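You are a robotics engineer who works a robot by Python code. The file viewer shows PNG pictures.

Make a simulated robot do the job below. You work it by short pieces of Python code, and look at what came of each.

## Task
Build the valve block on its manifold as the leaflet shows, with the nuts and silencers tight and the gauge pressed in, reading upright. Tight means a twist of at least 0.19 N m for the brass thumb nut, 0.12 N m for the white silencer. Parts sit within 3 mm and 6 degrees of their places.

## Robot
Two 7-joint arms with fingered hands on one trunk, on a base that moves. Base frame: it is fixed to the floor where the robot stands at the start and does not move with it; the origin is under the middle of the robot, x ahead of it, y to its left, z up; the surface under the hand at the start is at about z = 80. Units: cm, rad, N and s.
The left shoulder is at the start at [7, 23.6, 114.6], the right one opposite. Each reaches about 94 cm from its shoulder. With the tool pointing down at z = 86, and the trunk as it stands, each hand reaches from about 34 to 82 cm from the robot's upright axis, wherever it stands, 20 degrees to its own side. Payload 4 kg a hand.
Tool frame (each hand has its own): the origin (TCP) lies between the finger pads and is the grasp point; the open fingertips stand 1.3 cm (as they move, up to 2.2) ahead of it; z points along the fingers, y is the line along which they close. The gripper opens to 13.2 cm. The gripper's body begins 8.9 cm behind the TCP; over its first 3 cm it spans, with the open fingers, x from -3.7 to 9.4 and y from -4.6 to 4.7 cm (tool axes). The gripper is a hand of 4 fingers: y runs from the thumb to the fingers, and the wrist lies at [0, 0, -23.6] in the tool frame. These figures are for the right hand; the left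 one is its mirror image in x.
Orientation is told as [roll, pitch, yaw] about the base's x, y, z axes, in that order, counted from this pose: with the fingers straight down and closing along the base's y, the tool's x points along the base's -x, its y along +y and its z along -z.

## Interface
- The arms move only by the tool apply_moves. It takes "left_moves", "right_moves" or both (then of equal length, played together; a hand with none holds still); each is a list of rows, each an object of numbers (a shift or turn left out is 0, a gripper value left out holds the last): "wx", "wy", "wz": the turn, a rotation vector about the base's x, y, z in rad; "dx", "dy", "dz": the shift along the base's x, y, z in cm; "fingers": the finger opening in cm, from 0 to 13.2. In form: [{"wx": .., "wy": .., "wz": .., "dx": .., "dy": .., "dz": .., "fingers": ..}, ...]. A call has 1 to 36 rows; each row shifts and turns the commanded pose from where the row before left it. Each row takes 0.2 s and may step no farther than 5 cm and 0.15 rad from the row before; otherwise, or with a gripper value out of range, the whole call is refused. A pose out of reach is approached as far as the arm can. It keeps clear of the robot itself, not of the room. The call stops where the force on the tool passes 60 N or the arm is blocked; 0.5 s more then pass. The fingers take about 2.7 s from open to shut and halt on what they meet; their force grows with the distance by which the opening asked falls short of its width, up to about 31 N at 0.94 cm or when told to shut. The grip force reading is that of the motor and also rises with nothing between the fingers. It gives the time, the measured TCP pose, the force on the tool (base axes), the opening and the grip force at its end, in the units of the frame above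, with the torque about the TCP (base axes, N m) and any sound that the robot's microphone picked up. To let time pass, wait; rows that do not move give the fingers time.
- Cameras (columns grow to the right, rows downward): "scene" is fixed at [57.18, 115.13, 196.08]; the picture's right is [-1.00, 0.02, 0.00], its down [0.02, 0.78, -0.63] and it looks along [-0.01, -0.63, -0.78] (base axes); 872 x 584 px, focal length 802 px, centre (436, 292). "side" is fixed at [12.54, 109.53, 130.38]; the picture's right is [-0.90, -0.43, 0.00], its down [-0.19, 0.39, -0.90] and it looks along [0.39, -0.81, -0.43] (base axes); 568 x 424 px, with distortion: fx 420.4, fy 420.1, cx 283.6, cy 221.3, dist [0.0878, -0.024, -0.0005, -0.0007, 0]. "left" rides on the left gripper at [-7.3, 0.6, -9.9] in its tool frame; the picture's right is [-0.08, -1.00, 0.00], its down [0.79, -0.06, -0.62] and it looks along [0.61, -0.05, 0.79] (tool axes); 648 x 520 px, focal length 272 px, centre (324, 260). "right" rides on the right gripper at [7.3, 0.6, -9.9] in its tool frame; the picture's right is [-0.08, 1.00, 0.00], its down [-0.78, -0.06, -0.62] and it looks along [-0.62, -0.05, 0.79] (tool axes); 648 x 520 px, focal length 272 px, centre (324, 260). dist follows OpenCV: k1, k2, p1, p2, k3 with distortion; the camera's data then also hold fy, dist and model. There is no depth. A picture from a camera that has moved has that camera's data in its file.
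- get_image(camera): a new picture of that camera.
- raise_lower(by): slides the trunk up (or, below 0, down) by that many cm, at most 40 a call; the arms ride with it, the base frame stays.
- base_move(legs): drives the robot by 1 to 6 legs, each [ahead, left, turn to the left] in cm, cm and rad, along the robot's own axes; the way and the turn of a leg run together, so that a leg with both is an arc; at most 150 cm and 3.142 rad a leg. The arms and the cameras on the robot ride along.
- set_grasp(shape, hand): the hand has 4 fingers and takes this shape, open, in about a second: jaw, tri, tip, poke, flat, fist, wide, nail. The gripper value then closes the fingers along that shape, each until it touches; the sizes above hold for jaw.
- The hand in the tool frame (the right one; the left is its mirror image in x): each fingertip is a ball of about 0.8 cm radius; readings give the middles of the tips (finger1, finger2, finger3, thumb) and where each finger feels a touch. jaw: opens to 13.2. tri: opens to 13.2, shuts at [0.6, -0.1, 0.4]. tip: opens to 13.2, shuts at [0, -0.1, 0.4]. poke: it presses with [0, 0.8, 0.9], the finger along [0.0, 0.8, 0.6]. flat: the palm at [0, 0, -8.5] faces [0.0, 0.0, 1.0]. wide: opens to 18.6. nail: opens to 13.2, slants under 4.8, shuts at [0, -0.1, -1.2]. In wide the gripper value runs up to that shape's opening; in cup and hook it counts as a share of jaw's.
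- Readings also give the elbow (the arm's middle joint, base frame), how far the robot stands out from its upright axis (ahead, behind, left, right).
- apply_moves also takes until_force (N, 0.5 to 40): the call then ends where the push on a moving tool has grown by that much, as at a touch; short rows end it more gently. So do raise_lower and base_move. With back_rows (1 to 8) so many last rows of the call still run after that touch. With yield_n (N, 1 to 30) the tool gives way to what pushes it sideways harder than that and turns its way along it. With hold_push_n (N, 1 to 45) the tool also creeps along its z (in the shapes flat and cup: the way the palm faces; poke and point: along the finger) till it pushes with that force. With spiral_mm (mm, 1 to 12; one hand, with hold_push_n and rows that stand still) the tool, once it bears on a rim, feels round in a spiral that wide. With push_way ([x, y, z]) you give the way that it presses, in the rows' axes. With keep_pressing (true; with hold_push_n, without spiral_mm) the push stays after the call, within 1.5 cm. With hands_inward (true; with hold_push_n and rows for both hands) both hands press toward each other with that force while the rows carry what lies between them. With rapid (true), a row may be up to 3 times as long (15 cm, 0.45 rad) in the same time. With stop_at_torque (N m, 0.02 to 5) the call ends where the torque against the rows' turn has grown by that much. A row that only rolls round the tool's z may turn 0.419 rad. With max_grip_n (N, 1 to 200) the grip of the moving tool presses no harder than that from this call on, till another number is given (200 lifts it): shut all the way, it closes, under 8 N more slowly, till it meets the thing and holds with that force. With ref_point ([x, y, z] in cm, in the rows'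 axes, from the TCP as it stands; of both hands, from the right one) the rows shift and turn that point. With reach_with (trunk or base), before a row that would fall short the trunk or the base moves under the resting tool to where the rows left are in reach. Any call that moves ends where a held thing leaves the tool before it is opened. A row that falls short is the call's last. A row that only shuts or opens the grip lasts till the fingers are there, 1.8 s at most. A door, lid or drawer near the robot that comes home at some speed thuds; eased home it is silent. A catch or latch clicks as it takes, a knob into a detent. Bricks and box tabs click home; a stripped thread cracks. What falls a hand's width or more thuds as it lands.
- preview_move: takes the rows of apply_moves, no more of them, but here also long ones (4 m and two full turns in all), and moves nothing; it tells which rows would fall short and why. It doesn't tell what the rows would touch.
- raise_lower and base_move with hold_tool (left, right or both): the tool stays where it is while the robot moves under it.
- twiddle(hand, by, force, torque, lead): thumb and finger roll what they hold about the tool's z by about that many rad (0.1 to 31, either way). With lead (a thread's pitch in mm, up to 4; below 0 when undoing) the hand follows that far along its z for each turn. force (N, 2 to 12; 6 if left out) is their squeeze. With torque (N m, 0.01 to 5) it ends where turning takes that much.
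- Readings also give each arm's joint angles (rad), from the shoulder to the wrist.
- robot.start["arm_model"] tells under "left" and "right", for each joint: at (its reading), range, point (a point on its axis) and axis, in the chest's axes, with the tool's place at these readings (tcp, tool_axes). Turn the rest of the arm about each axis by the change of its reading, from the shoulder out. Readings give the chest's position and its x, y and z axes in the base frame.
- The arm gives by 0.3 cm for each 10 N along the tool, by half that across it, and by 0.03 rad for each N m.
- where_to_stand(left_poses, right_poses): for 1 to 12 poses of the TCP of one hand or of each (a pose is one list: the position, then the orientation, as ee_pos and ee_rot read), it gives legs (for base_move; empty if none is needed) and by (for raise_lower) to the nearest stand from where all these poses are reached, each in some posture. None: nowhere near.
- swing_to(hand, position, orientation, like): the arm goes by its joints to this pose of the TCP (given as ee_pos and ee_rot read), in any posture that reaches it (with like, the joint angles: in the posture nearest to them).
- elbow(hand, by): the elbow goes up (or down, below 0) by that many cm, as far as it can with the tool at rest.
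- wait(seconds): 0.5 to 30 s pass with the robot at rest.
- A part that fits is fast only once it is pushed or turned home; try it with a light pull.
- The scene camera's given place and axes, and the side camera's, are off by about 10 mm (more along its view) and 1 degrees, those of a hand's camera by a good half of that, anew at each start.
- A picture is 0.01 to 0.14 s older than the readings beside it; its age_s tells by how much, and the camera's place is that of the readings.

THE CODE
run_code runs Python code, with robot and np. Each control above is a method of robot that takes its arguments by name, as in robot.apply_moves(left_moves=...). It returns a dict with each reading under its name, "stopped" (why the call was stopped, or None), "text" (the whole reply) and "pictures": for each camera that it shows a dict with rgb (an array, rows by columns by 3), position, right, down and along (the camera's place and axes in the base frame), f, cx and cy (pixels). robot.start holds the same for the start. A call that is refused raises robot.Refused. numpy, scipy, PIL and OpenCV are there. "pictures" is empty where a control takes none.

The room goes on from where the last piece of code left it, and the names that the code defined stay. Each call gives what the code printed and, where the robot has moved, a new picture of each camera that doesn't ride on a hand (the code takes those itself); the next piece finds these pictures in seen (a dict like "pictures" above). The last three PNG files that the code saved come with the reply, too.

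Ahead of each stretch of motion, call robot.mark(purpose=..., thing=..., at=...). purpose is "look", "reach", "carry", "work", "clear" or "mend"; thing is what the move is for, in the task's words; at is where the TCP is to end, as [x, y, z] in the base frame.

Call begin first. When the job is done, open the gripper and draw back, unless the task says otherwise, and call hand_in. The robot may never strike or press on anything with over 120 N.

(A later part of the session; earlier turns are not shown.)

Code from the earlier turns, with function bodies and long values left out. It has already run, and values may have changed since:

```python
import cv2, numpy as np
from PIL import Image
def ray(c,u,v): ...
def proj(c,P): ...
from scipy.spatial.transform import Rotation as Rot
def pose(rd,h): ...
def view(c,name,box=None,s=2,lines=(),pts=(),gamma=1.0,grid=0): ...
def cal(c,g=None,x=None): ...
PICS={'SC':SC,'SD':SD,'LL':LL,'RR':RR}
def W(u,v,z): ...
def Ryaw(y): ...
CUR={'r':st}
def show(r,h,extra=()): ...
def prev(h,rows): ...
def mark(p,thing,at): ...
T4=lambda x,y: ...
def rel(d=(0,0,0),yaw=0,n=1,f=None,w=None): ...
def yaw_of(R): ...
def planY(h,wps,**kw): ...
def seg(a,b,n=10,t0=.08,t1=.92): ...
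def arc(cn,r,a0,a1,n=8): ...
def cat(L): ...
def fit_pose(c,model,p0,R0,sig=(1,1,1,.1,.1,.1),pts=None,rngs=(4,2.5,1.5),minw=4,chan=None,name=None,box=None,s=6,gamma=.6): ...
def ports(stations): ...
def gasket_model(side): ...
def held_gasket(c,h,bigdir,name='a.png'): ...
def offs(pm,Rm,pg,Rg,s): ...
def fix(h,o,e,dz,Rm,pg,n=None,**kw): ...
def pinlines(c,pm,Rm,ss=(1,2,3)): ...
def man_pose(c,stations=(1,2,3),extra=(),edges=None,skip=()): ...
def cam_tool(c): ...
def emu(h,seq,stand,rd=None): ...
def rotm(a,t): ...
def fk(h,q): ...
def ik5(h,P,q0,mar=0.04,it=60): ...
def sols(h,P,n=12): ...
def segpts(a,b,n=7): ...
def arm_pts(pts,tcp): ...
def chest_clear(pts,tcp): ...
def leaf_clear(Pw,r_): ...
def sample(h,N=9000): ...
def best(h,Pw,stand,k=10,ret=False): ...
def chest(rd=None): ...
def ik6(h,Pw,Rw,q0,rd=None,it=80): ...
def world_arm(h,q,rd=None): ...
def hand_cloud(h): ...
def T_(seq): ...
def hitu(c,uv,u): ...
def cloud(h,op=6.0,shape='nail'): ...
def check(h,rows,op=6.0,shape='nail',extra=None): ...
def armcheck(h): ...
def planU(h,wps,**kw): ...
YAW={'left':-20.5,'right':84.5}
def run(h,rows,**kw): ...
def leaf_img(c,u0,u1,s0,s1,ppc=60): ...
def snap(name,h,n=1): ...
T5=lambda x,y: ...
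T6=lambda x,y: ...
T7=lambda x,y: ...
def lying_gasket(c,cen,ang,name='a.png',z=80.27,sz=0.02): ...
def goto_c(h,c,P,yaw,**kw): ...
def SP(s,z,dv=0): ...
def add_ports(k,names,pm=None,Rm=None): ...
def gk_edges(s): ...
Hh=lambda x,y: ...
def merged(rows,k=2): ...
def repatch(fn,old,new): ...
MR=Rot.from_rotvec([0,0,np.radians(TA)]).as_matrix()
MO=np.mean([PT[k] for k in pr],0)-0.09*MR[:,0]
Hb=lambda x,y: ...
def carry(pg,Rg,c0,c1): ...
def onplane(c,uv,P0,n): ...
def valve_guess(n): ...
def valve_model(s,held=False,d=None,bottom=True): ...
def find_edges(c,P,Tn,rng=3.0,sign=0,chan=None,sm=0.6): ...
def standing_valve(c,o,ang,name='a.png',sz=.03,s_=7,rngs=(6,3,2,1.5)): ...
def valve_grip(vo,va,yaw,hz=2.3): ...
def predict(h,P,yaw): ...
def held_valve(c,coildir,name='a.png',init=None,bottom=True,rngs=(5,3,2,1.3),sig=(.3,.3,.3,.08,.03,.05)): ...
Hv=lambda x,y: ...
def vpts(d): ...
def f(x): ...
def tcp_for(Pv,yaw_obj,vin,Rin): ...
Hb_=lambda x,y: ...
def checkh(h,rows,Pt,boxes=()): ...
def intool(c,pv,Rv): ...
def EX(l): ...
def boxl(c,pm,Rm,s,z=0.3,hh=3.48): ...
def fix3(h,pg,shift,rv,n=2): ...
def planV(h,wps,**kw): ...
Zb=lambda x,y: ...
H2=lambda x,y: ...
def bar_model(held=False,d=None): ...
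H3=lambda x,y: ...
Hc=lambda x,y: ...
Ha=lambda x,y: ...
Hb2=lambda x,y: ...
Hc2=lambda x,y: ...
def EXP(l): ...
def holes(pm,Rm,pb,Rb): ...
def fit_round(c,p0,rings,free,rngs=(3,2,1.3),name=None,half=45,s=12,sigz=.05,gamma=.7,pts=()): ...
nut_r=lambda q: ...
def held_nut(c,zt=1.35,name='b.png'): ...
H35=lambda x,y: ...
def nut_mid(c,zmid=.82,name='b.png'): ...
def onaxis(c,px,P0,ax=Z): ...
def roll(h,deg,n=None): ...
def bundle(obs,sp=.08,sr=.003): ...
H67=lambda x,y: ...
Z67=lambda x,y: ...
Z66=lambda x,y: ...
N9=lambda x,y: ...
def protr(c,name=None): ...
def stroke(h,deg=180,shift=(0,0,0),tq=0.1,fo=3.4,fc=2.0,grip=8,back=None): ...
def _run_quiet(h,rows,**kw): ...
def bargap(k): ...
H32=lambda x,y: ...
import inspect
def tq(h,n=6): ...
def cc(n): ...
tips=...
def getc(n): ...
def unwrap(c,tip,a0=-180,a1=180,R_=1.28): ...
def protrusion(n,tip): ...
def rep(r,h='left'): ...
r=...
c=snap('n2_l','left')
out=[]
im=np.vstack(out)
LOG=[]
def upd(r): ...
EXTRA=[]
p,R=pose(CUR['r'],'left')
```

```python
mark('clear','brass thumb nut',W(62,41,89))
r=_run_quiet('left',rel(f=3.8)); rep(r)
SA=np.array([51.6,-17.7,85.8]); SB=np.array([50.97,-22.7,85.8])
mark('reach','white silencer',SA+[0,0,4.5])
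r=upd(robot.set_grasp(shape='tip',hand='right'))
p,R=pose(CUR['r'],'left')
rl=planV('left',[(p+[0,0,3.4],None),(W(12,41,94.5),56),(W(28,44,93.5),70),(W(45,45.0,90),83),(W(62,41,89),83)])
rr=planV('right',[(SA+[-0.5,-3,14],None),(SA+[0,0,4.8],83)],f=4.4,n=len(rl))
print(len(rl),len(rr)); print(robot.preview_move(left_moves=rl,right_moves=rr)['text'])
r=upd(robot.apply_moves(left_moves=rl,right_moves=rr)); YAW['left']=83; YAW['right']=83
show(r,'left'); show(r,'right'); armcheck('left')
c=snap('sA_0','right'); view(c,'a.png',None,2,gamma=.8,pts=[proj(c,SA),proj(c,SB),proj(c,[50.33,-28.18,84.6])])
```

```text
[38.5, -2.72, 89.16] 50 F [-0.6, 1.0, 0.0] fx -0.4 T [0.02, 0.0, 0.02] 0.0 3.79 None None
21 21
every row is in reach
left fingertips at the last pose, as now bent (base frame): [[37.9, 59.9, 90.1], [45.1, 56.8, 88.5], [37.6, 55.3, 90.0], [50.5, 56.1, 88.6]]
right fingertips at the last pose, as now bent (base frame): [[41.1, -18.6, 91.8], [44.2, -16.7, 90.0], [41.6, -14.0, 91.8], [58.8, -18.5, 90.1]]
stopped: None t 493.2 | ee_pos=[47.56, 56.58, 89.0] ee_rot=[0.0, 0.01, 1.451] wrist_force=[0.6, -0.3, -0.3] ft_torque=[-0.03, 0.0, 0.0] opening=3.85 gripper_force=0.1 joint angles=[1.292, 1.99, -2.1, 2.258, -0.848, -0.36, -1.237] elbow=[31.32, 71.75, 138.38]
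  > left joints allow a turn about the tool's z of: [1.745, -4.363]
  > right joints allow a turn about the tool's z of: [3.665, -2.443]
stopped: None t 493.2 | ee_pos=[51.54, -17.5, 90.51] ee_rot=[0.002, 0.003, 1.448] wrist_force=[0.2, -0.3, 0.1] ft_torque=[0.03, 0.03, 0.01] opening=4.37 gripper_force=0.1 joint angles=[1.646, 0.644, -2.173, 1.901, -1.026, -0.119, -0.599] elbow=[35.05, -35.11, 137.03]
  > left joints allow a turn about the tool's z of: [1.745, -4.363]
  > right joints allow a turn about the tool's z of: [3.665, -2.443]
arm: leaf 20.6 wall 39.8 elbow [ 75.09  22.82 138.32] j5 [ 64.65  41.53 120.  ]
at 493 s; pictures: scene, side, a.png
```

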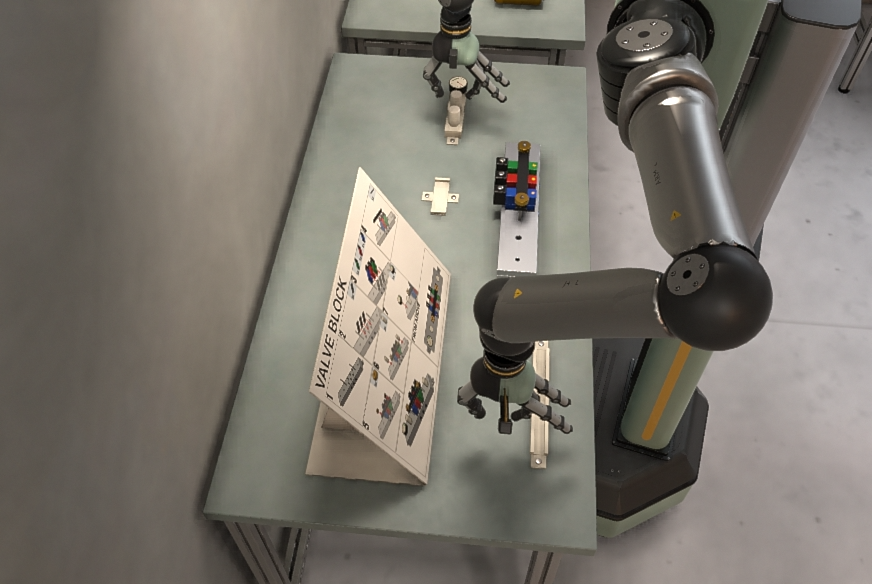

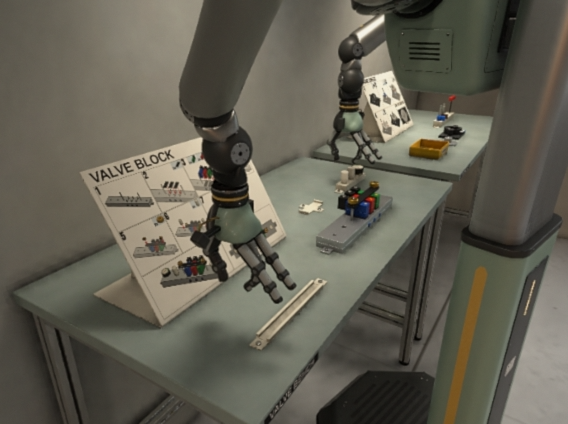

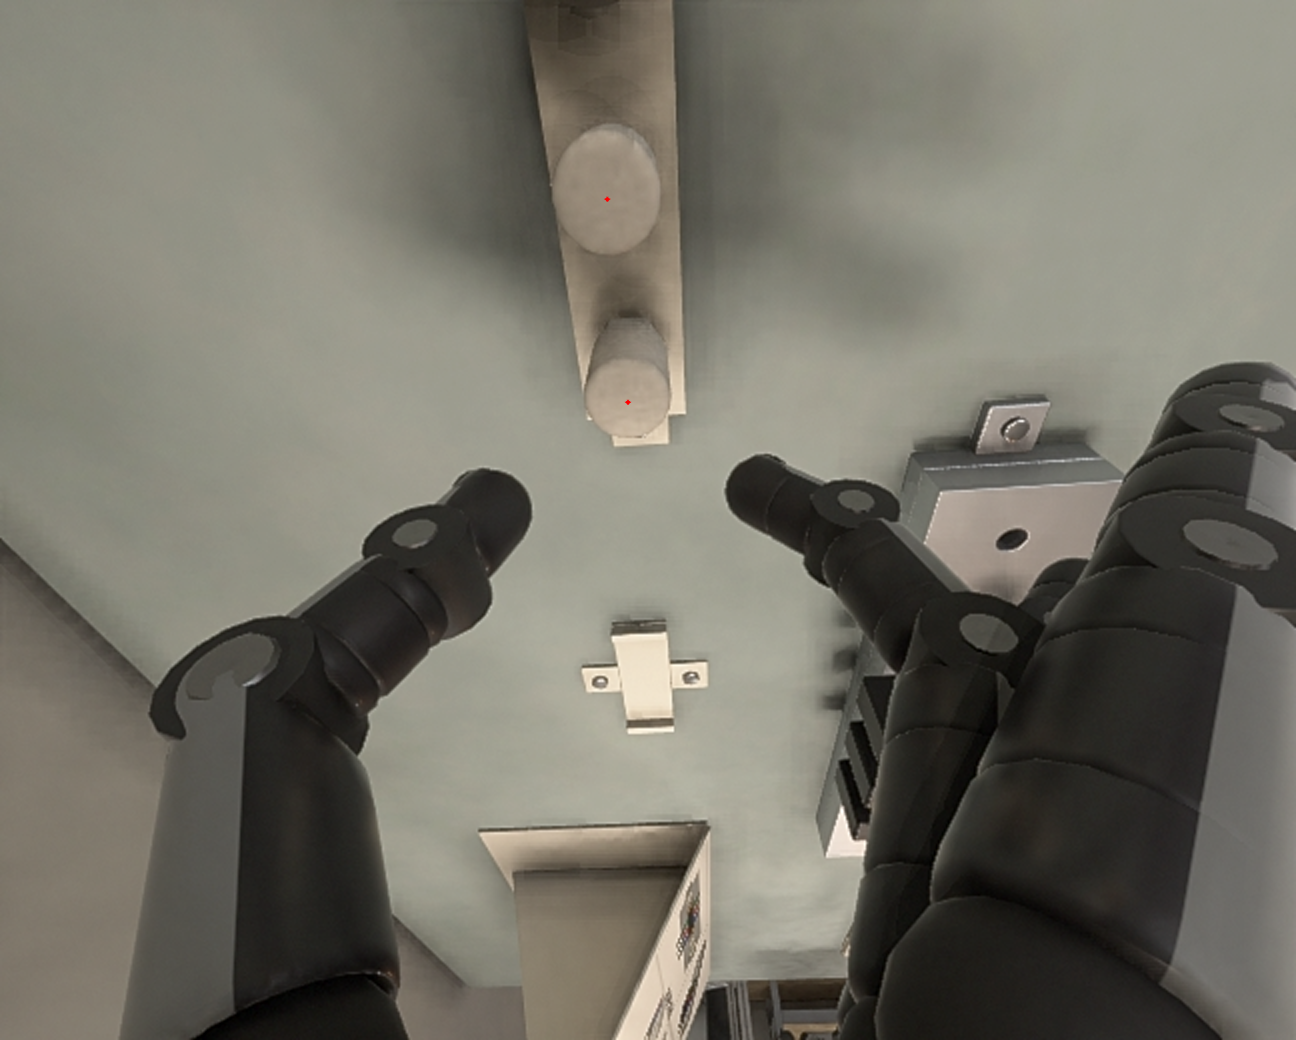

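```python
rings=lambda q:[(0,q[0],100,260,14),(0,q[0],-60,60,8)]
xa=fit_round(c,SA,lambda q:[(0,q[0],70,290,18)],[1.2],name='b.png',half=50,s=9,sigz=.1)
xb=fit_round(c,SB+[0,-.2,0],lambda q:[(0,q[0],0,340,18)],[1.2],name=None,half=50,s=9,sigz=.1)
view(seen['side'],'a.png',(320,150,400,230),12)
print([k for k in PICS if not k.startswith('n')])
```

```text
fit [ 51.57 -17.77  85.8    1.24] rms 1.29 in tool [ 0.32 -0.06  4.88]
fit [ 50.98 -22.78  85.8    1.22] rms 1.06 in tool [ 5.36 -0.08  4.91]
['SC', 'SD', 'LL', 'RR', 'R1', 'R2', 'SCb', 'L1', 'R3', 'R4', 'R5', 'R6', 'R7', 'R8', 'R9', 'R10', 'R11', 'L2', 'R12', 'L3', 'L4', 'L5', 'L6', 'L7', 'L8', 'L9', 'L10', 'L11', 'L12', 'L13', 'L14', 'L15', 'L16', 'L17', 'L18', 'L19', 'L20', 'L21', 'L22', 'L23', 'L24', 'L25', 'L26', 'L27', 'L28', 'L29', 'L30', 'L31', 'L32', 'L33', 'L34', 'L35', 'L36', 'L37', 'L38', 'L39', 'L40', 'L41', 'L42', 'L43', 'L44', 'L45', 'L46', 'L47', 'L48', 'L49', 'L50', 'L51', 'L52', 'L53', 'L54', 'L55', 'L56', 'L57', 'L58', 'L59', 'L60', 'L61', 'L62', 'L63', 'L64', 'L65', 'L66', 'R13', 'L67', 'L68', 'L69_0', 'L69_1', 'L69_2', 'L70_0', 'L70_1', 'L70_2', 'L71_0', 'L71_1', 'L72', 'L73', 'L74', 'L75', 'L76', 'L77', 'L78', 'L79', 'L80', 'L80_0', 'L80_1', 'sA_0']
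at 493 s; pictures: b.png, a.png
```

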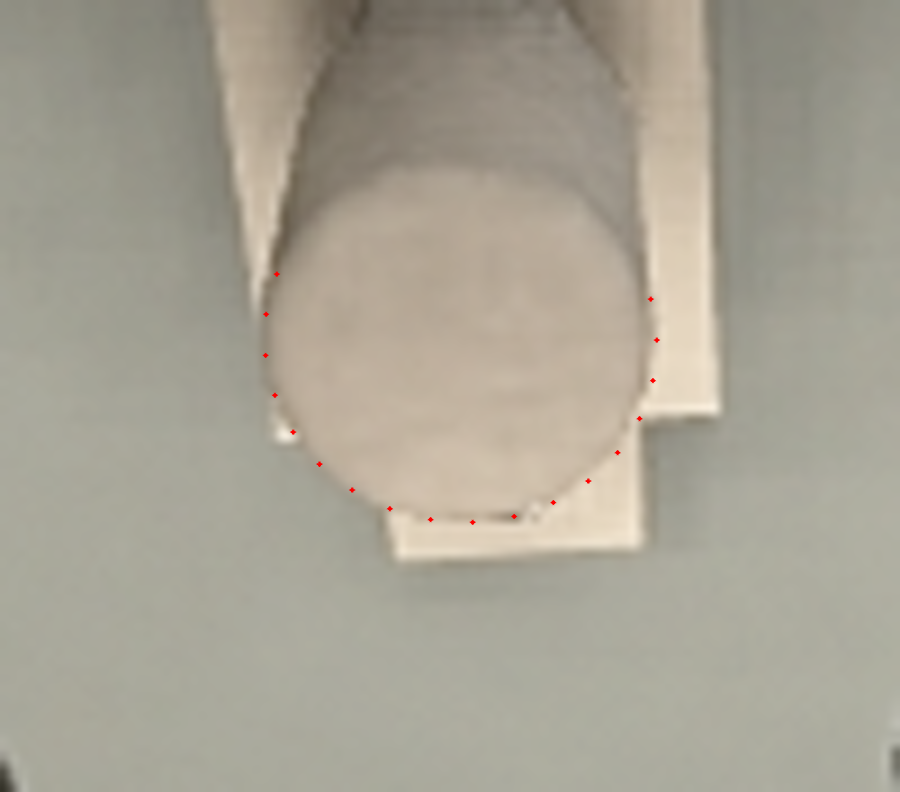

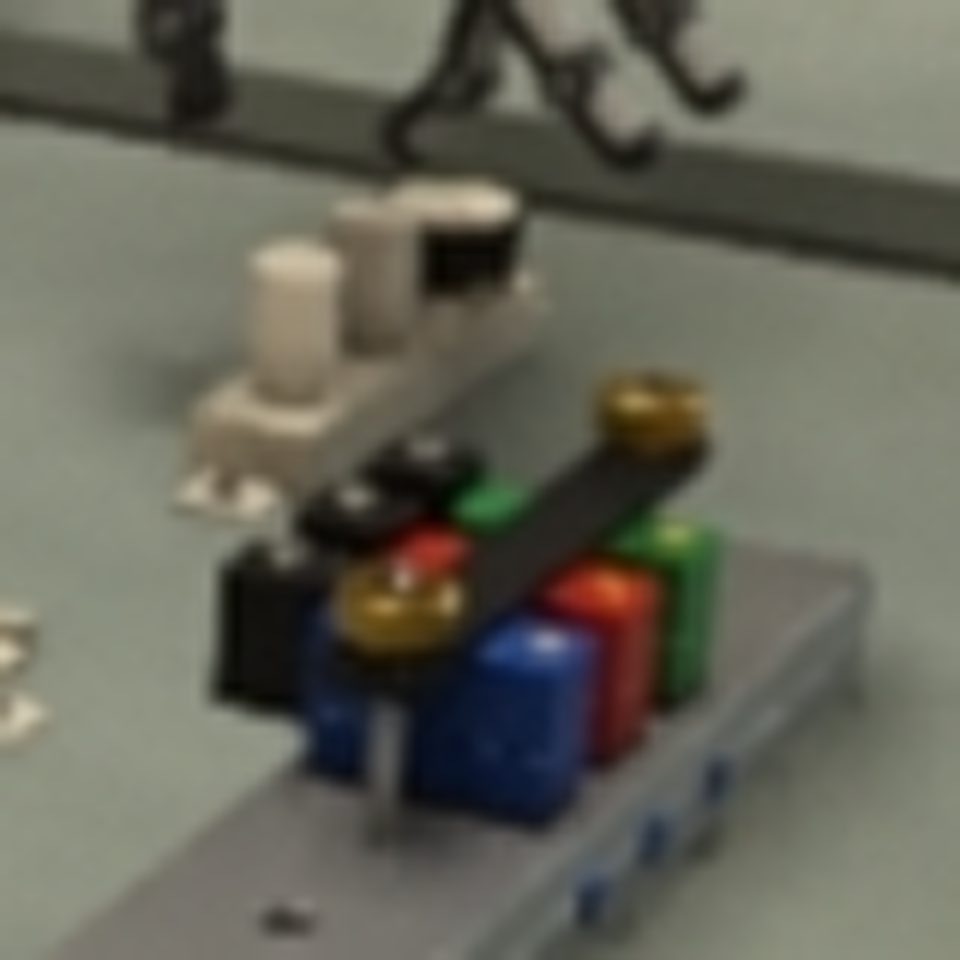

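```python
p,R=pose(c['rd'],'right'); tg=np.array([xa[0],xa[1],85.3])+0.1*R[:,1]; print(p,tg)
mark('reach','white silencer',tg)
d=tg-p
rows=rel((d[0]*.7,d[1]*.7,-2.0),f=3.8)+rel((d[0]*.3,d[1]*.3,-2.0))+rel((0,0,d[2]+4.0),n=2)
r=run('right',rows,until_force=6)
c=snap('sA_1','right'); view(c,'a.png',(200,130,450,330),4,gamma=.8)
xa=fit_round(c,[xa[0],xa[1],85.8],lambda q:[(0,q[0],70,290,18)],[1.22],name='b.png',half=50,s=9,sigz=.05)
```

```text
[ 51.57 -17.42  90.68] [ 51.47 -17.76  85.3 ]
stopped: None t 495.8 | ee_pos=[51.53, -17.81, 85.1] ee_rot=[0.004, 0.006, 1.447] wrist_force=[-0.1, -0.2, 0.7] ft_torque=[0.0, 0.01, -0.03] opening=3.76 gripper_force=0.0 joint angles=[1.501, 0.628, -2.152, 1.787, -0.974, -0.183, -0.686] elbow=[35.39, -34.41, 132.77]
  > right joints allow a turn about the tool's z of: [3.84, -2.443]
fit [ 51.63 -17.8   85.8    1.24] rms 0.8 in tool [ 0.06 -0.09 -0.7 ]
at 496 s; pictures: scene, side, a.png, b.png
```

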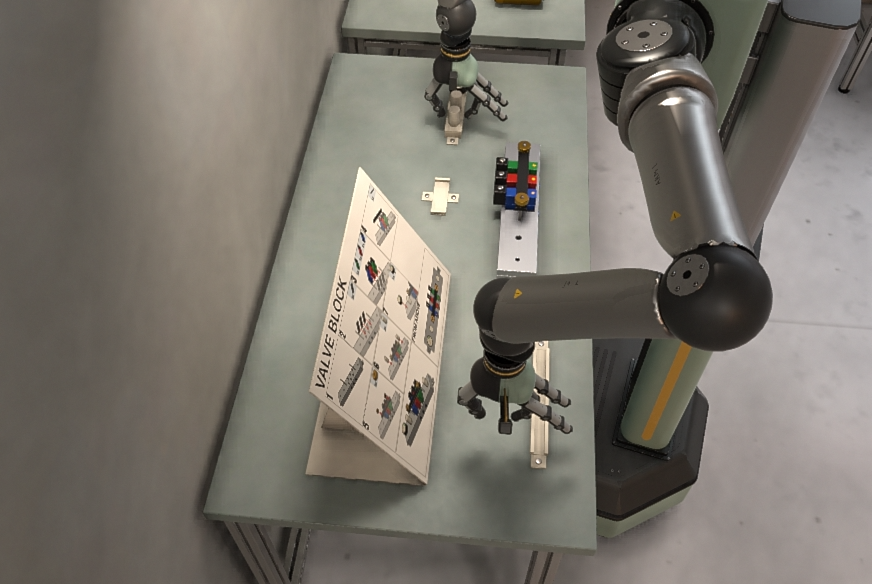

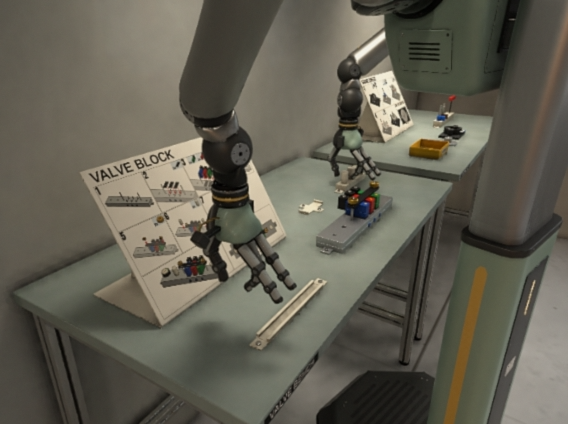

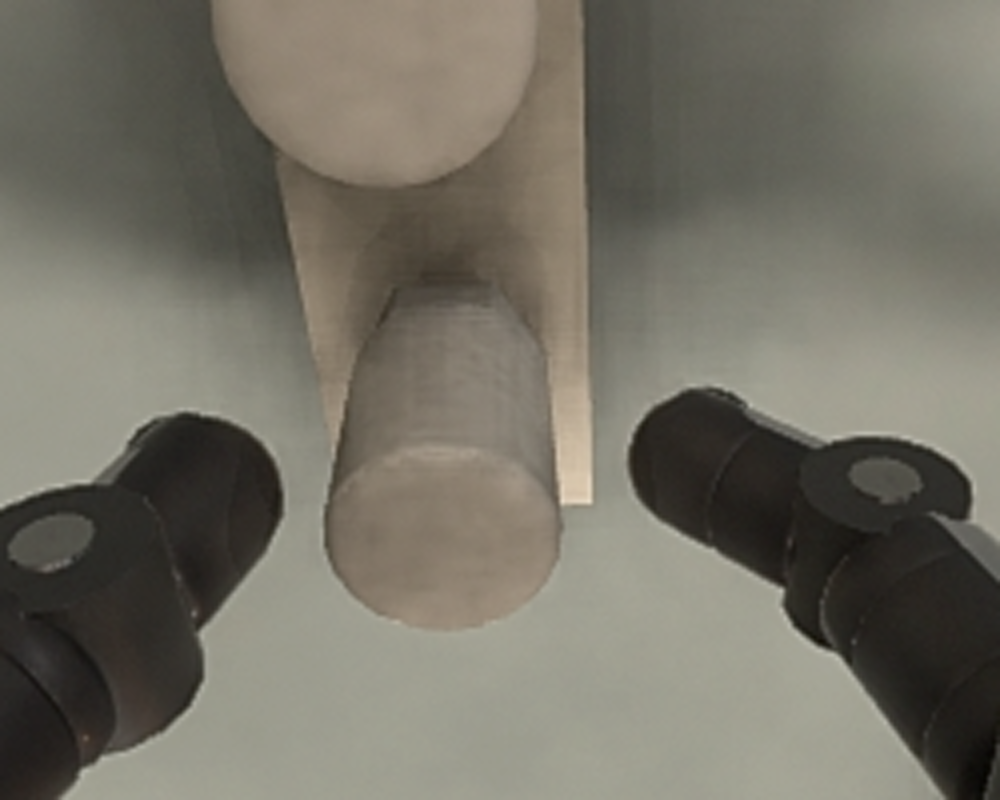

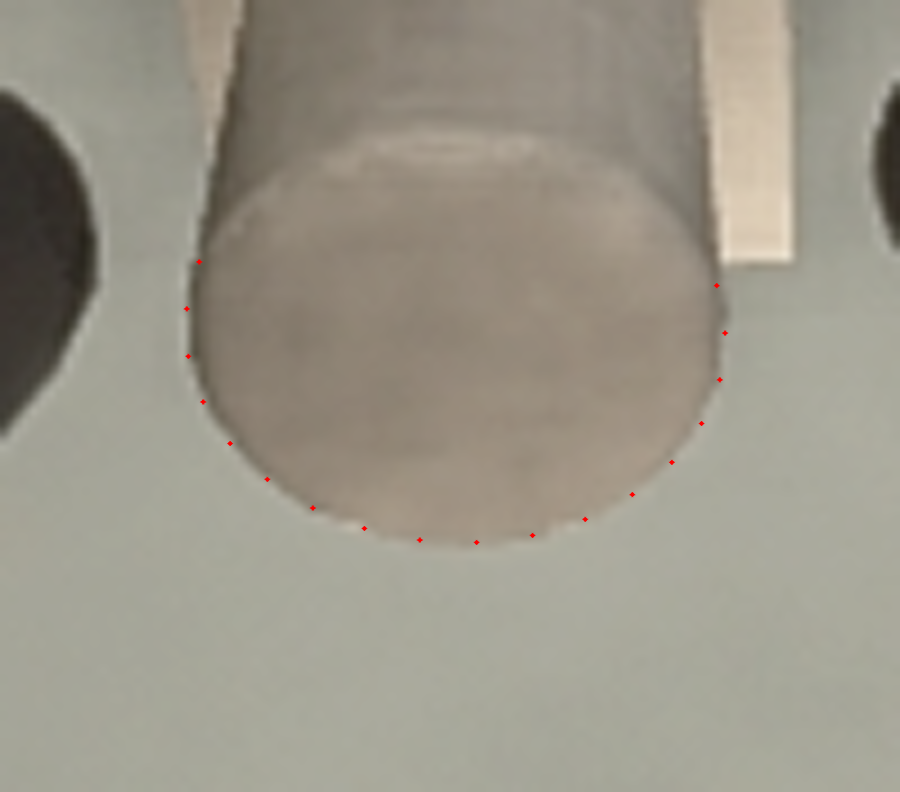

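```python
r=_run_quiet('right',rel(f=1.5)+rel(),max_grip_n=8); rep(r,'right'); print(r['right_fingertips'])
c=snap('sA_2','right'); view(c,'a.png',(200,130,450,330),4,gamma=.8)
```

```text
[51.55, -17.81, 85.13] 83 F [-1.0, 0.1, -0.3] fx 0.0 T [0.04, -0.01, 0.02] 8.4 2.03 [None, [0.12, 1.27, 0.51], None, [0.11, -1.18, 0.36]] None
[[2.24, 9.06, -0.16], [-0.04, 1.73, 0.54], [-2.26, 9.05, -0.21], [-0.03, -1.92, 0.36]]
at 497 s; pictures: scene, side, a.png
```

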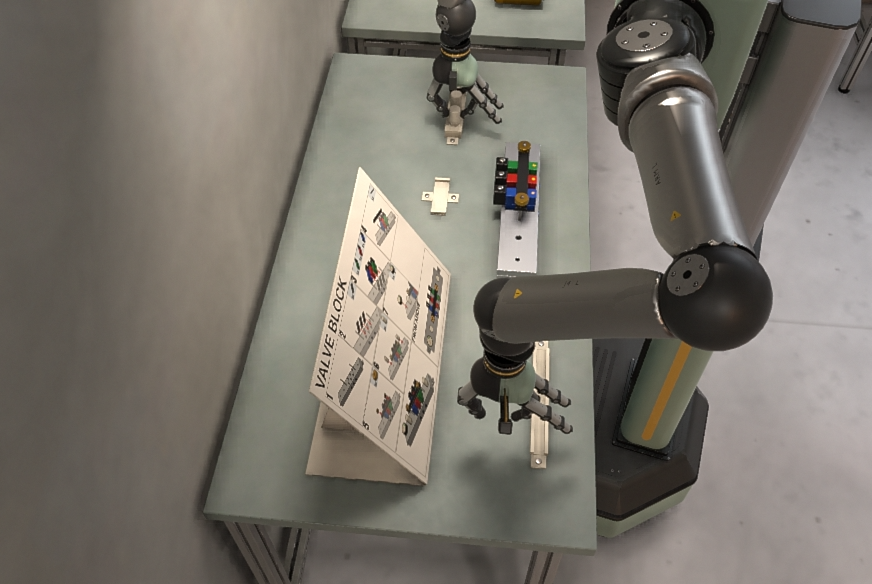

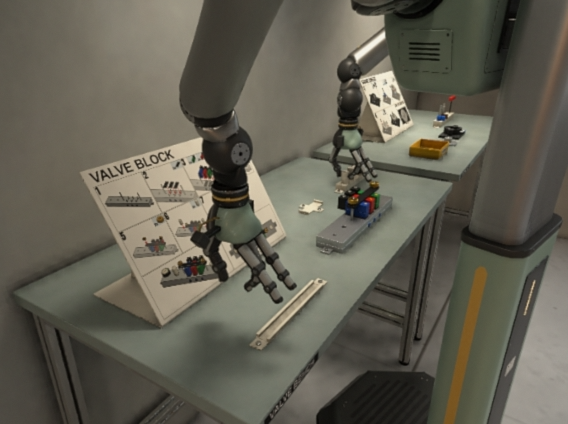

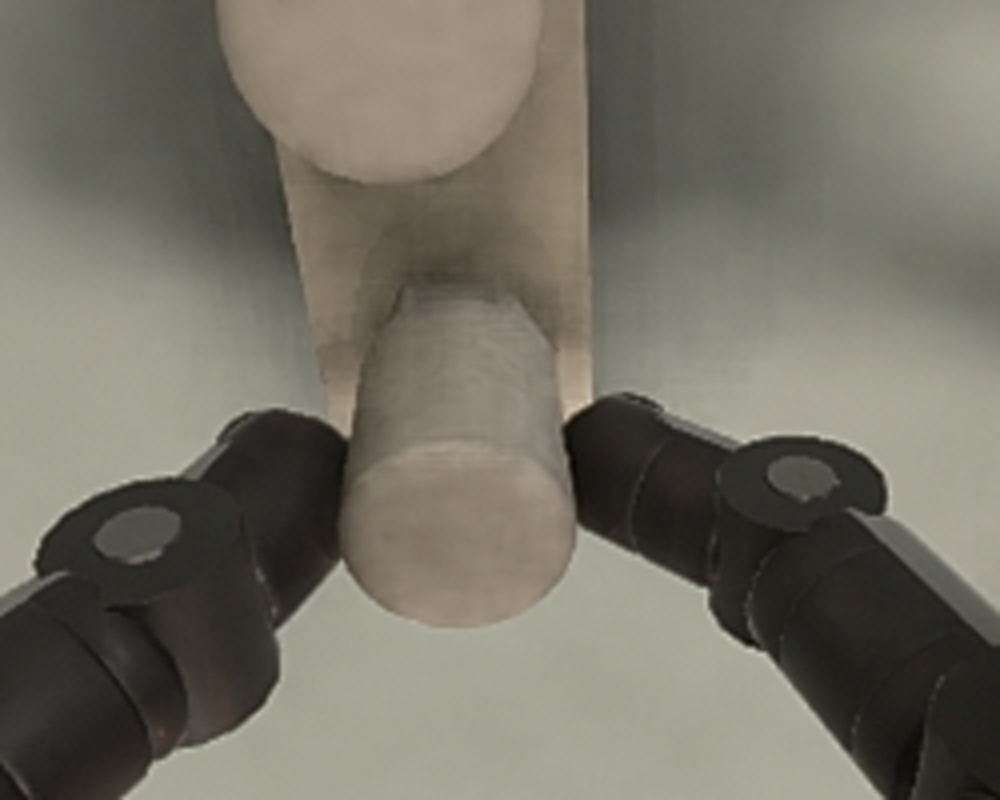

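```python
def toolhit(c,u,v,x):
    p,R=pose(c['rd'],c['g']); o=R.T@(c['position']-p); d=R.T@ray(c,u,v); t=(x-o[0])/d[0]; return o+t*d
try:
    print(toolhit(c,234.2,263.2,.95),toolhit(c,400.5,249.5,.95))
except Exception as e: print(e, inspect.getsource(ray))
c0=getc('sA_0'); c0['rd']=PICS['sA_0']['rd']
for px,x in [((413/2,533/2),.95),((856/2,501/2),.95),((237/2,665/2),1.1),((990/2,632/2),1.05),((1235/2,545/2),3.35),((1255/2,417/2),3.25)]: print(toolhit(c0,*px,x))
HR=MO+MR@np.array([0,-11.75,-0.1]); HL=MO+MR@np.array([0,11.75,-0.1]); HG=MO+MR@np.array([0,17.14,-0.1]); print(HR,HL,HG)
p,R=pose(CUR['r'],'right')
rows=planV('right',[(p+[0,0,4],None),(HR+[2,-3,7.5],112),(HR+[0,0,5.6],122),(HR+[0,0,3],122),(HR+[0,0,2.6],40)]); prev('right',rows)
```

```text
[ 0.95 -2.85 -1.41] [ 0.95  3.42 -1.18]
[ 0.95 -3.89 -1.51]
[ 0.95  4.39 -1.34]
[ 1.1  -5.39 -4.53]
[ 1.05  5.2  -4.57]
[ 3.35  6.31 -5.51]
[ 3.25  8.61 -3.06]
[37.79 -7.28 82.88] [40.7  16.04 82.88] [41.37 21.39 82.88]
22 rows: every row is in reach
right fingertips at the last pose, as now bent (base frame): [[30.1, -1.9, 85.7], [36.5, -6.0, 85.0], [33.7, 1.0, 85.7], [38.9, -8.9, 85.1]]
at 497 s; pictures: scene, side
```

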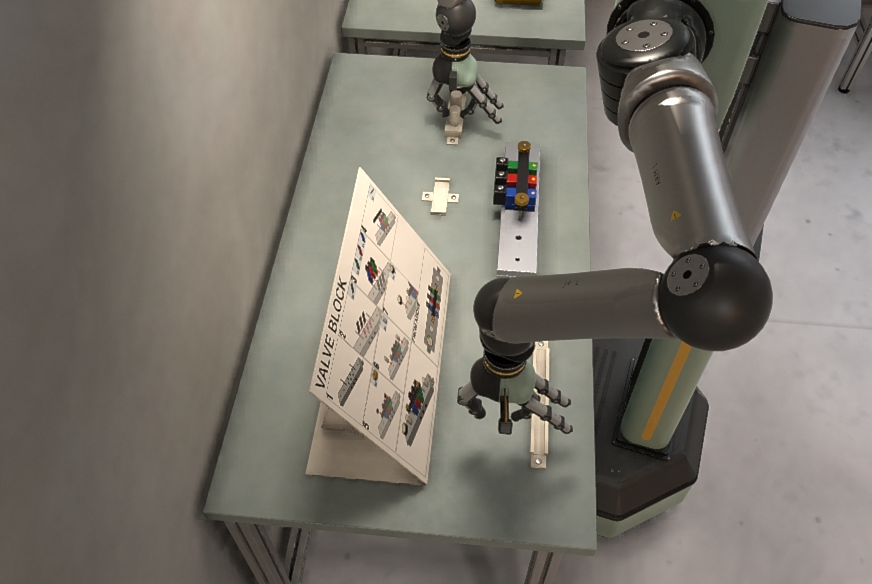

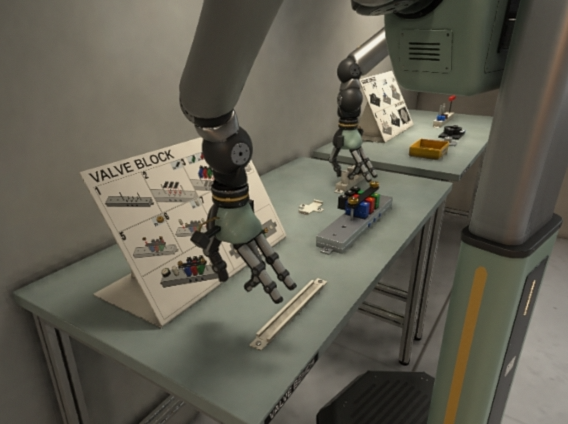

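```python
def tipcloud(op):
    e=(op-2.0)/2; P=[];Rr=[]
    ch=[[(0,1.75+e,.5),(0,3.42+.8*e,-1.18),(0,4.6+.5*e,-4.4),(0,2.6,-9.5)],[(0,-1.9-e,.36),(0,-2.85-.85*e,-1.41),(0,-4.5-.7*e,-4.4),(0,-2.6,-9.5)]]
    for x in(2.35,-2.35):
        ch+=[[(x,7.7,.45),(x,7.3,-2.0),(x,5.9,-5.2),(x,2.6,-9.5)],[(x,10.3,-1.2),(x,8.6,-3.06),(x,6.3,-5.5),(x,2.6,-9.5)]]
    for c_ in ch:
        for a,b,rr_ in zip(c_[:-1],c_[1:],(1.0,1.1,1.15)):
            P+=list(segpts(np.array(a,float),np.array(b,float),8)); Rr+=[rr_]*8
    return np.array(P),np.array(Rr)
def bd(P,lo,hi): return np.linalg.norm(np.maximum(0,np.maximum(np.array(lo)-P,P-np.array(hi))),axis=1)
def cyd(P,x,y,r,z0,z1): return np.hypot(np.maximum(0,np.hypot(P[:,0]-x,P[:,1]-y)-r),np.maximum(0,np.maximum(z0-P[:,2],P[:,2]-z1)))
def mclear(p,R,op,sil=()):
    P,Rr=tipcloud(op); Q=(p+P@R.T-MO)@MR
    d={'bar':bd(Q,(-1.2,-8.55,4.0),(1.2,8.55,4.8)),'nut':np.minimum(cyd(Q,0,7.2,1.32,4.8,6.1),cyd(Q,0,-7.2,1.32,4.8,6.1)),'valve':bd(Q,(-3.3,-4.8,0),(3.2,4.8,3.95)),'coil':bd(Q,(3.1,-4.8,0.5),(5.4,4.8,4.9)),'man':bd(Q,(-3.6,-14.4,-3),(3.6,20,-.08))}
    for y in sil: d['sil%d'%y]=cyd(Q,0,y,1.25,0,3.5)
    k=min(d,key=lambda k:(d[k]-Rr).min()); return round(float((d[k]-Rr).min()),2),k
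for H in (HR,HL):
    for z in (85.6,86.1):
        print(z,[(y,)+min(mclear(np.array([H[0],H[1],z]),Ryaw(y),op) for op in (2.0,3.2)) for y in range(20,150,8)])
```

```text
85.6 [(20, -1.07, 'bar'), (28, -1.0, 'valve'), (36, -0.95, 'valve'), (44, 0.1, 'valve'), (52, 1.12, 'valve'), (60, 1.2, 'man'), (68, 1.2, 'man'), (76, 1.2, 'man'), (84, 1.2, 'man'), (92, 1.2, 'man'), (100, 1.2, 'man'), (108, 1.2, 'man'), (116, 0.93, 'bar'), (124, 0.52, 'bar'), (132, 0.09, 'bar'), (140, -0.37, 'bar'), (148, -0.84, 'bar')]
86.1 [(20, -1.0, 'valve'), (28, -1.0, 'valve'), (36, -0.87, 'valve'), (44, 0.13, 'valve'), (52, 1.15, 'bar'), (60, 1.54, 'bar'), (68, 1.7, 'man'), (76, 1.7, 'man'), (84, 1.7, 'man'), (92, 1.7, 'man'), (100, 1.7, 'man'), (108, 1.32, 'bar'), (116, 0.93, 'bar'), (124, 0.53, 'bar'), (132, 0.1, 'bar'), (140, -0.37, 'bar'), (148, -0.84, 'bar')]
85.6 [(20, -0.71, 'bar'), (28, -0.24, 'bar'), (36, 0.21, 'bar'), (44, 0.64, 'bar'), (52, 1.04, 'bar'), (60, 1.2, 'man'), (68, 1.2, 'man'), (76, 1.2, 'man'), (84, 1.2, 'man'), (92, 1.2, 'man'), (100, 1.2, 'man'), (108, 1.2, 'man'), (116, 0.85, 'valve'), (124, -0.2, 'valve'), (132, -1.0, 'valve'), (140, -1.0, 'valve'), (148, -1.1, 'bar')]
86.1 [(20, -0.71, 'bar'), (28, -0.24, 'bar'), (36, 0.22, 'bar'), (44, 0.64, 'bar'), (52, 1.04, 'bar'), (60, 1.43, 'bar'), (68, 1.7, 'man'), (76, 1.7, 'man'), (84, 1.7, 'man'), (92, 1.7, 'man'), (100, 1.7, 'man'), (108, 1.44, 'bar'), (116, 0.91, 'valve'), (124, -0.16, 'valve'), (132, -1.0, 'valve'), (140, -1.0, 'valve'), (148, -1.0, 'bar')]
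at 497 s; pictures: none, as the robot has not moved
```

```python
def pathclear(h,rows,op,sil=()):
    p,R=pose(CUR['r'],h); best=(99,'',0)
    for i,rw in enumerate(rows):
        for _ in range(2):
            p=p+np.array([rw.get(k,0) for k in('dx','dy','dz')])/2; R=Rot.from_rotvec(np.array([rw.get(k,0) for k in('wx','wy','wz')])/2).as_matrix()@R
            best=min(best,mclear(p,R,op,sil)+(i+1,))
    print('path clear',best); return best
p,R=pose(CUR['r'],'right')
hov=np.array([HR[0],HR[1],88.3])+0.1*Ryaw(120)[:,1]
mark('carry','white silencer',[HR[0],HR[1],86.2])
r=_run_quiet('right',rel((0,0,2.0),n=3)); rep(r,'right')
c=snap('sA_3','right'); view(c,'b.png',(250,170,380,300),7,gamma=.8)
if r['right_opening']>1.7:
    p,R=pose(CUR['r'],'right')
    rows=planV('right',[(p+[-0.8,0.6,2.2],88),(hov+[3,-3,1.2],112),(hov,120)],step=3.0); pathclear('right',rows,2.0)
    r=run('right',rows)
    c=snap('sA_4','right'); view(c,'a.png',(200,130,450,330),4,gamma=.8,pts=[proj(c,HR)])
```

```text
[51.5, -17.96, 87.14] 83 F [0.7, 0.0, -0.4] fx -0.1 T [0.02, -0.01, -0.02] 8.3 2.03 [None, [0.07, 1.36, 0.45], None, [0.14, -1.18, 0.34]] None
path clear (1.1, 'bar', 9)
stopped: None t 500.5 | ee_pos=[37.66, -7.06, 88.32] ee_rot=[-0.001, 0.0, 2.096] wrist_force=[0.2, 0.2, 0.0] ft_torque=[0.0, -0.01, 0.0] opening=2.03 gripper_force=7.7 joint angles=[1.452, 0.571, -2.185, 2.283, -1.084, -0.508, -0.838] elbow=[36.77, -33.35, 132.09]
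  > right_touch: [-, [0.06, 1.28, 0.5], -, [0.11, -1.23, 0.45]]
  > right joints allow a turn about the tool's z of: [3.84, -2.269]
at 500 s; pictures: scene, side, b.png, a.png
```

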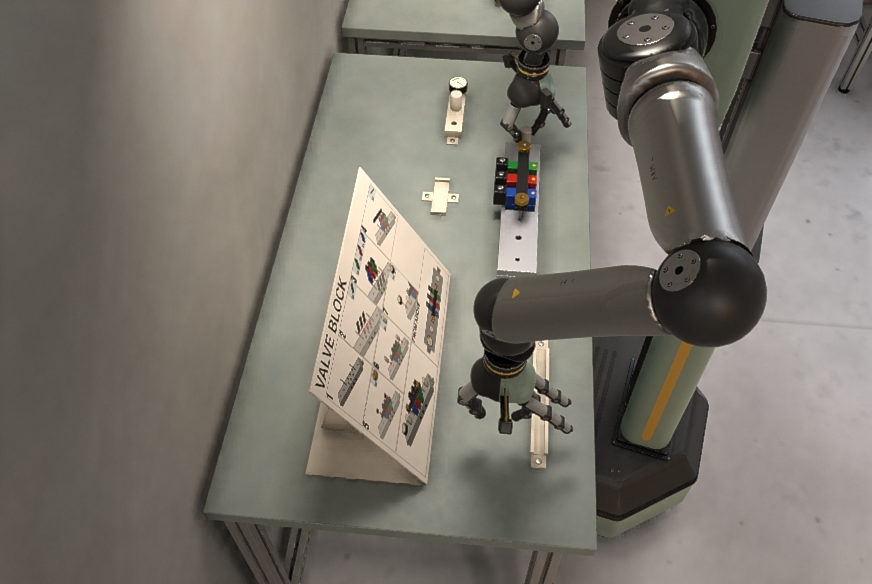

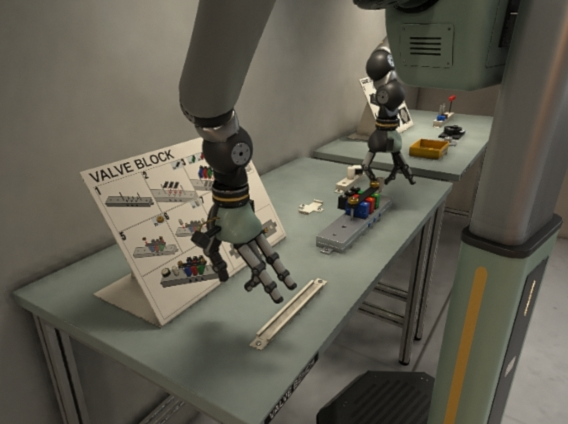

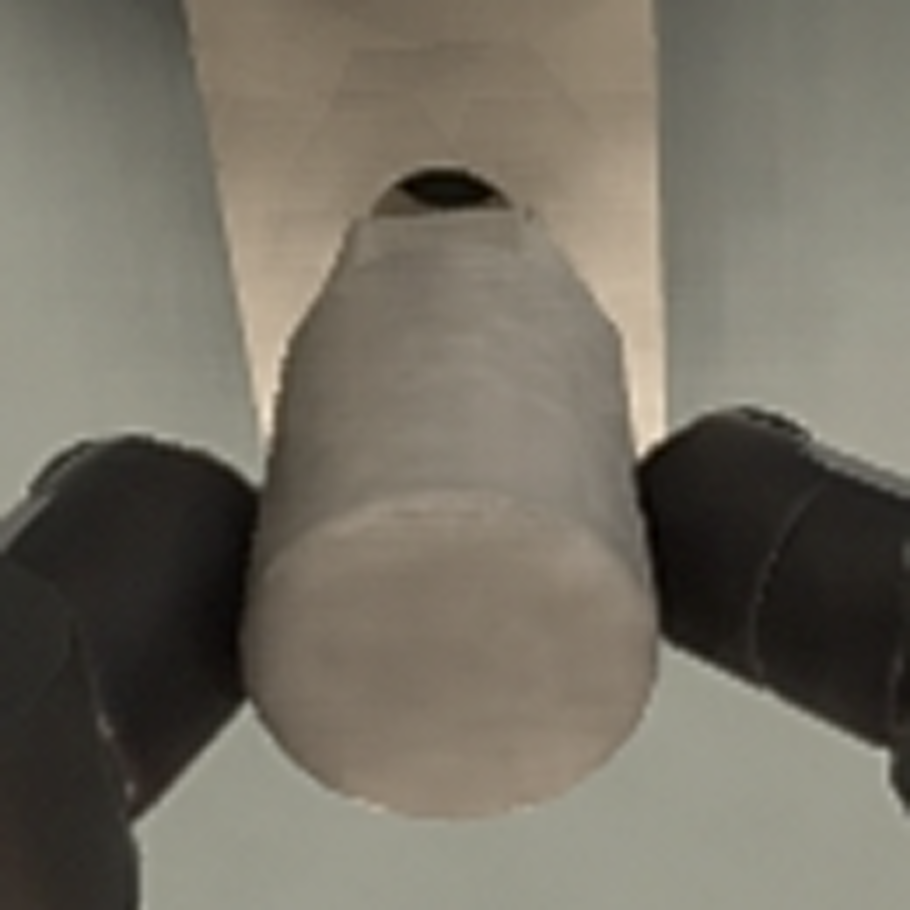

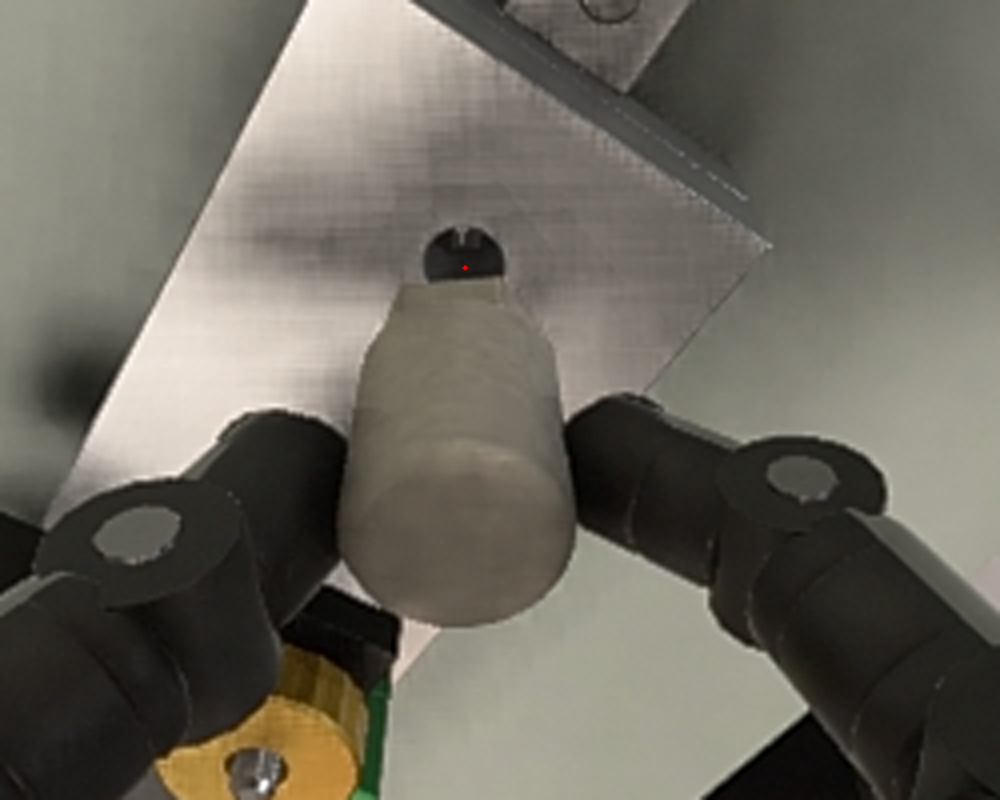

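```python
def getc(n):
    c=dict(PICS[n]); return cal(c)
c1,c2,c3,c4=[getc('sA_%d'%i) for i in (1,2,3,4)]
ims=[view(cx,None,(275,180,350,235),9,gamma=.8) for cx in (c1,c2,c3,c4)]
Image.fromarray(np.vstack([np.hstack(ims[:2]),np.hstack(ims[2:])])).save('a.png')
xh=fit_round(c4,HR,lambda q:[(0,q[0],-110,110,14)],[0.62],name='b.png',half=25,s=16,sigz=.01,rngs=(3,2,1.3))
xr=fit_round(c3,[51.6,-17.8,82.3],lambda q:[(0,q[0],-65,65,12)],[0.65],name='c.png',half=25,s=16,sigz=.01,rngs=(3,2,1.3))
for cx in (c1,c2,c3,c4):
    p,R=pose(cx['rd'],'right'); x=fit_round(cx,p+R@[0.06,-.05,-.7],lambda q:[(0,q[0],100,260,18)],[1.22],sigz=.005)
```

```text
fit [37.83 -7.31 82.88  0.59] rms 0.8 in tool [0.24 0.02 5.52]
fit [ 51.53 -17.96  82.3    0.67] rms 0.91 in tool [ 0.04 -0.15  4.76]
fit [ 51.64 -17.76  85.8    1.21] rms 0.43 in tool [ 0.03 -0.1  -0.7 ]
fit [ 51.51 -17.75  85.84   1.2 ] rms 0.63 in tool [ 0.03  0.05 -0.7 ]
fit [ 51.36 -17.93  87.76   1.22] rms 0.56 in tool [ 0.06  0.05 -0.7 ]
fit [37.7  -7.16 89.1   1.21] rms 0.77 in tool [ 0.04  0.04 -0.7 ]
at 500 s; pictures: a.png, b.png, c.png
```

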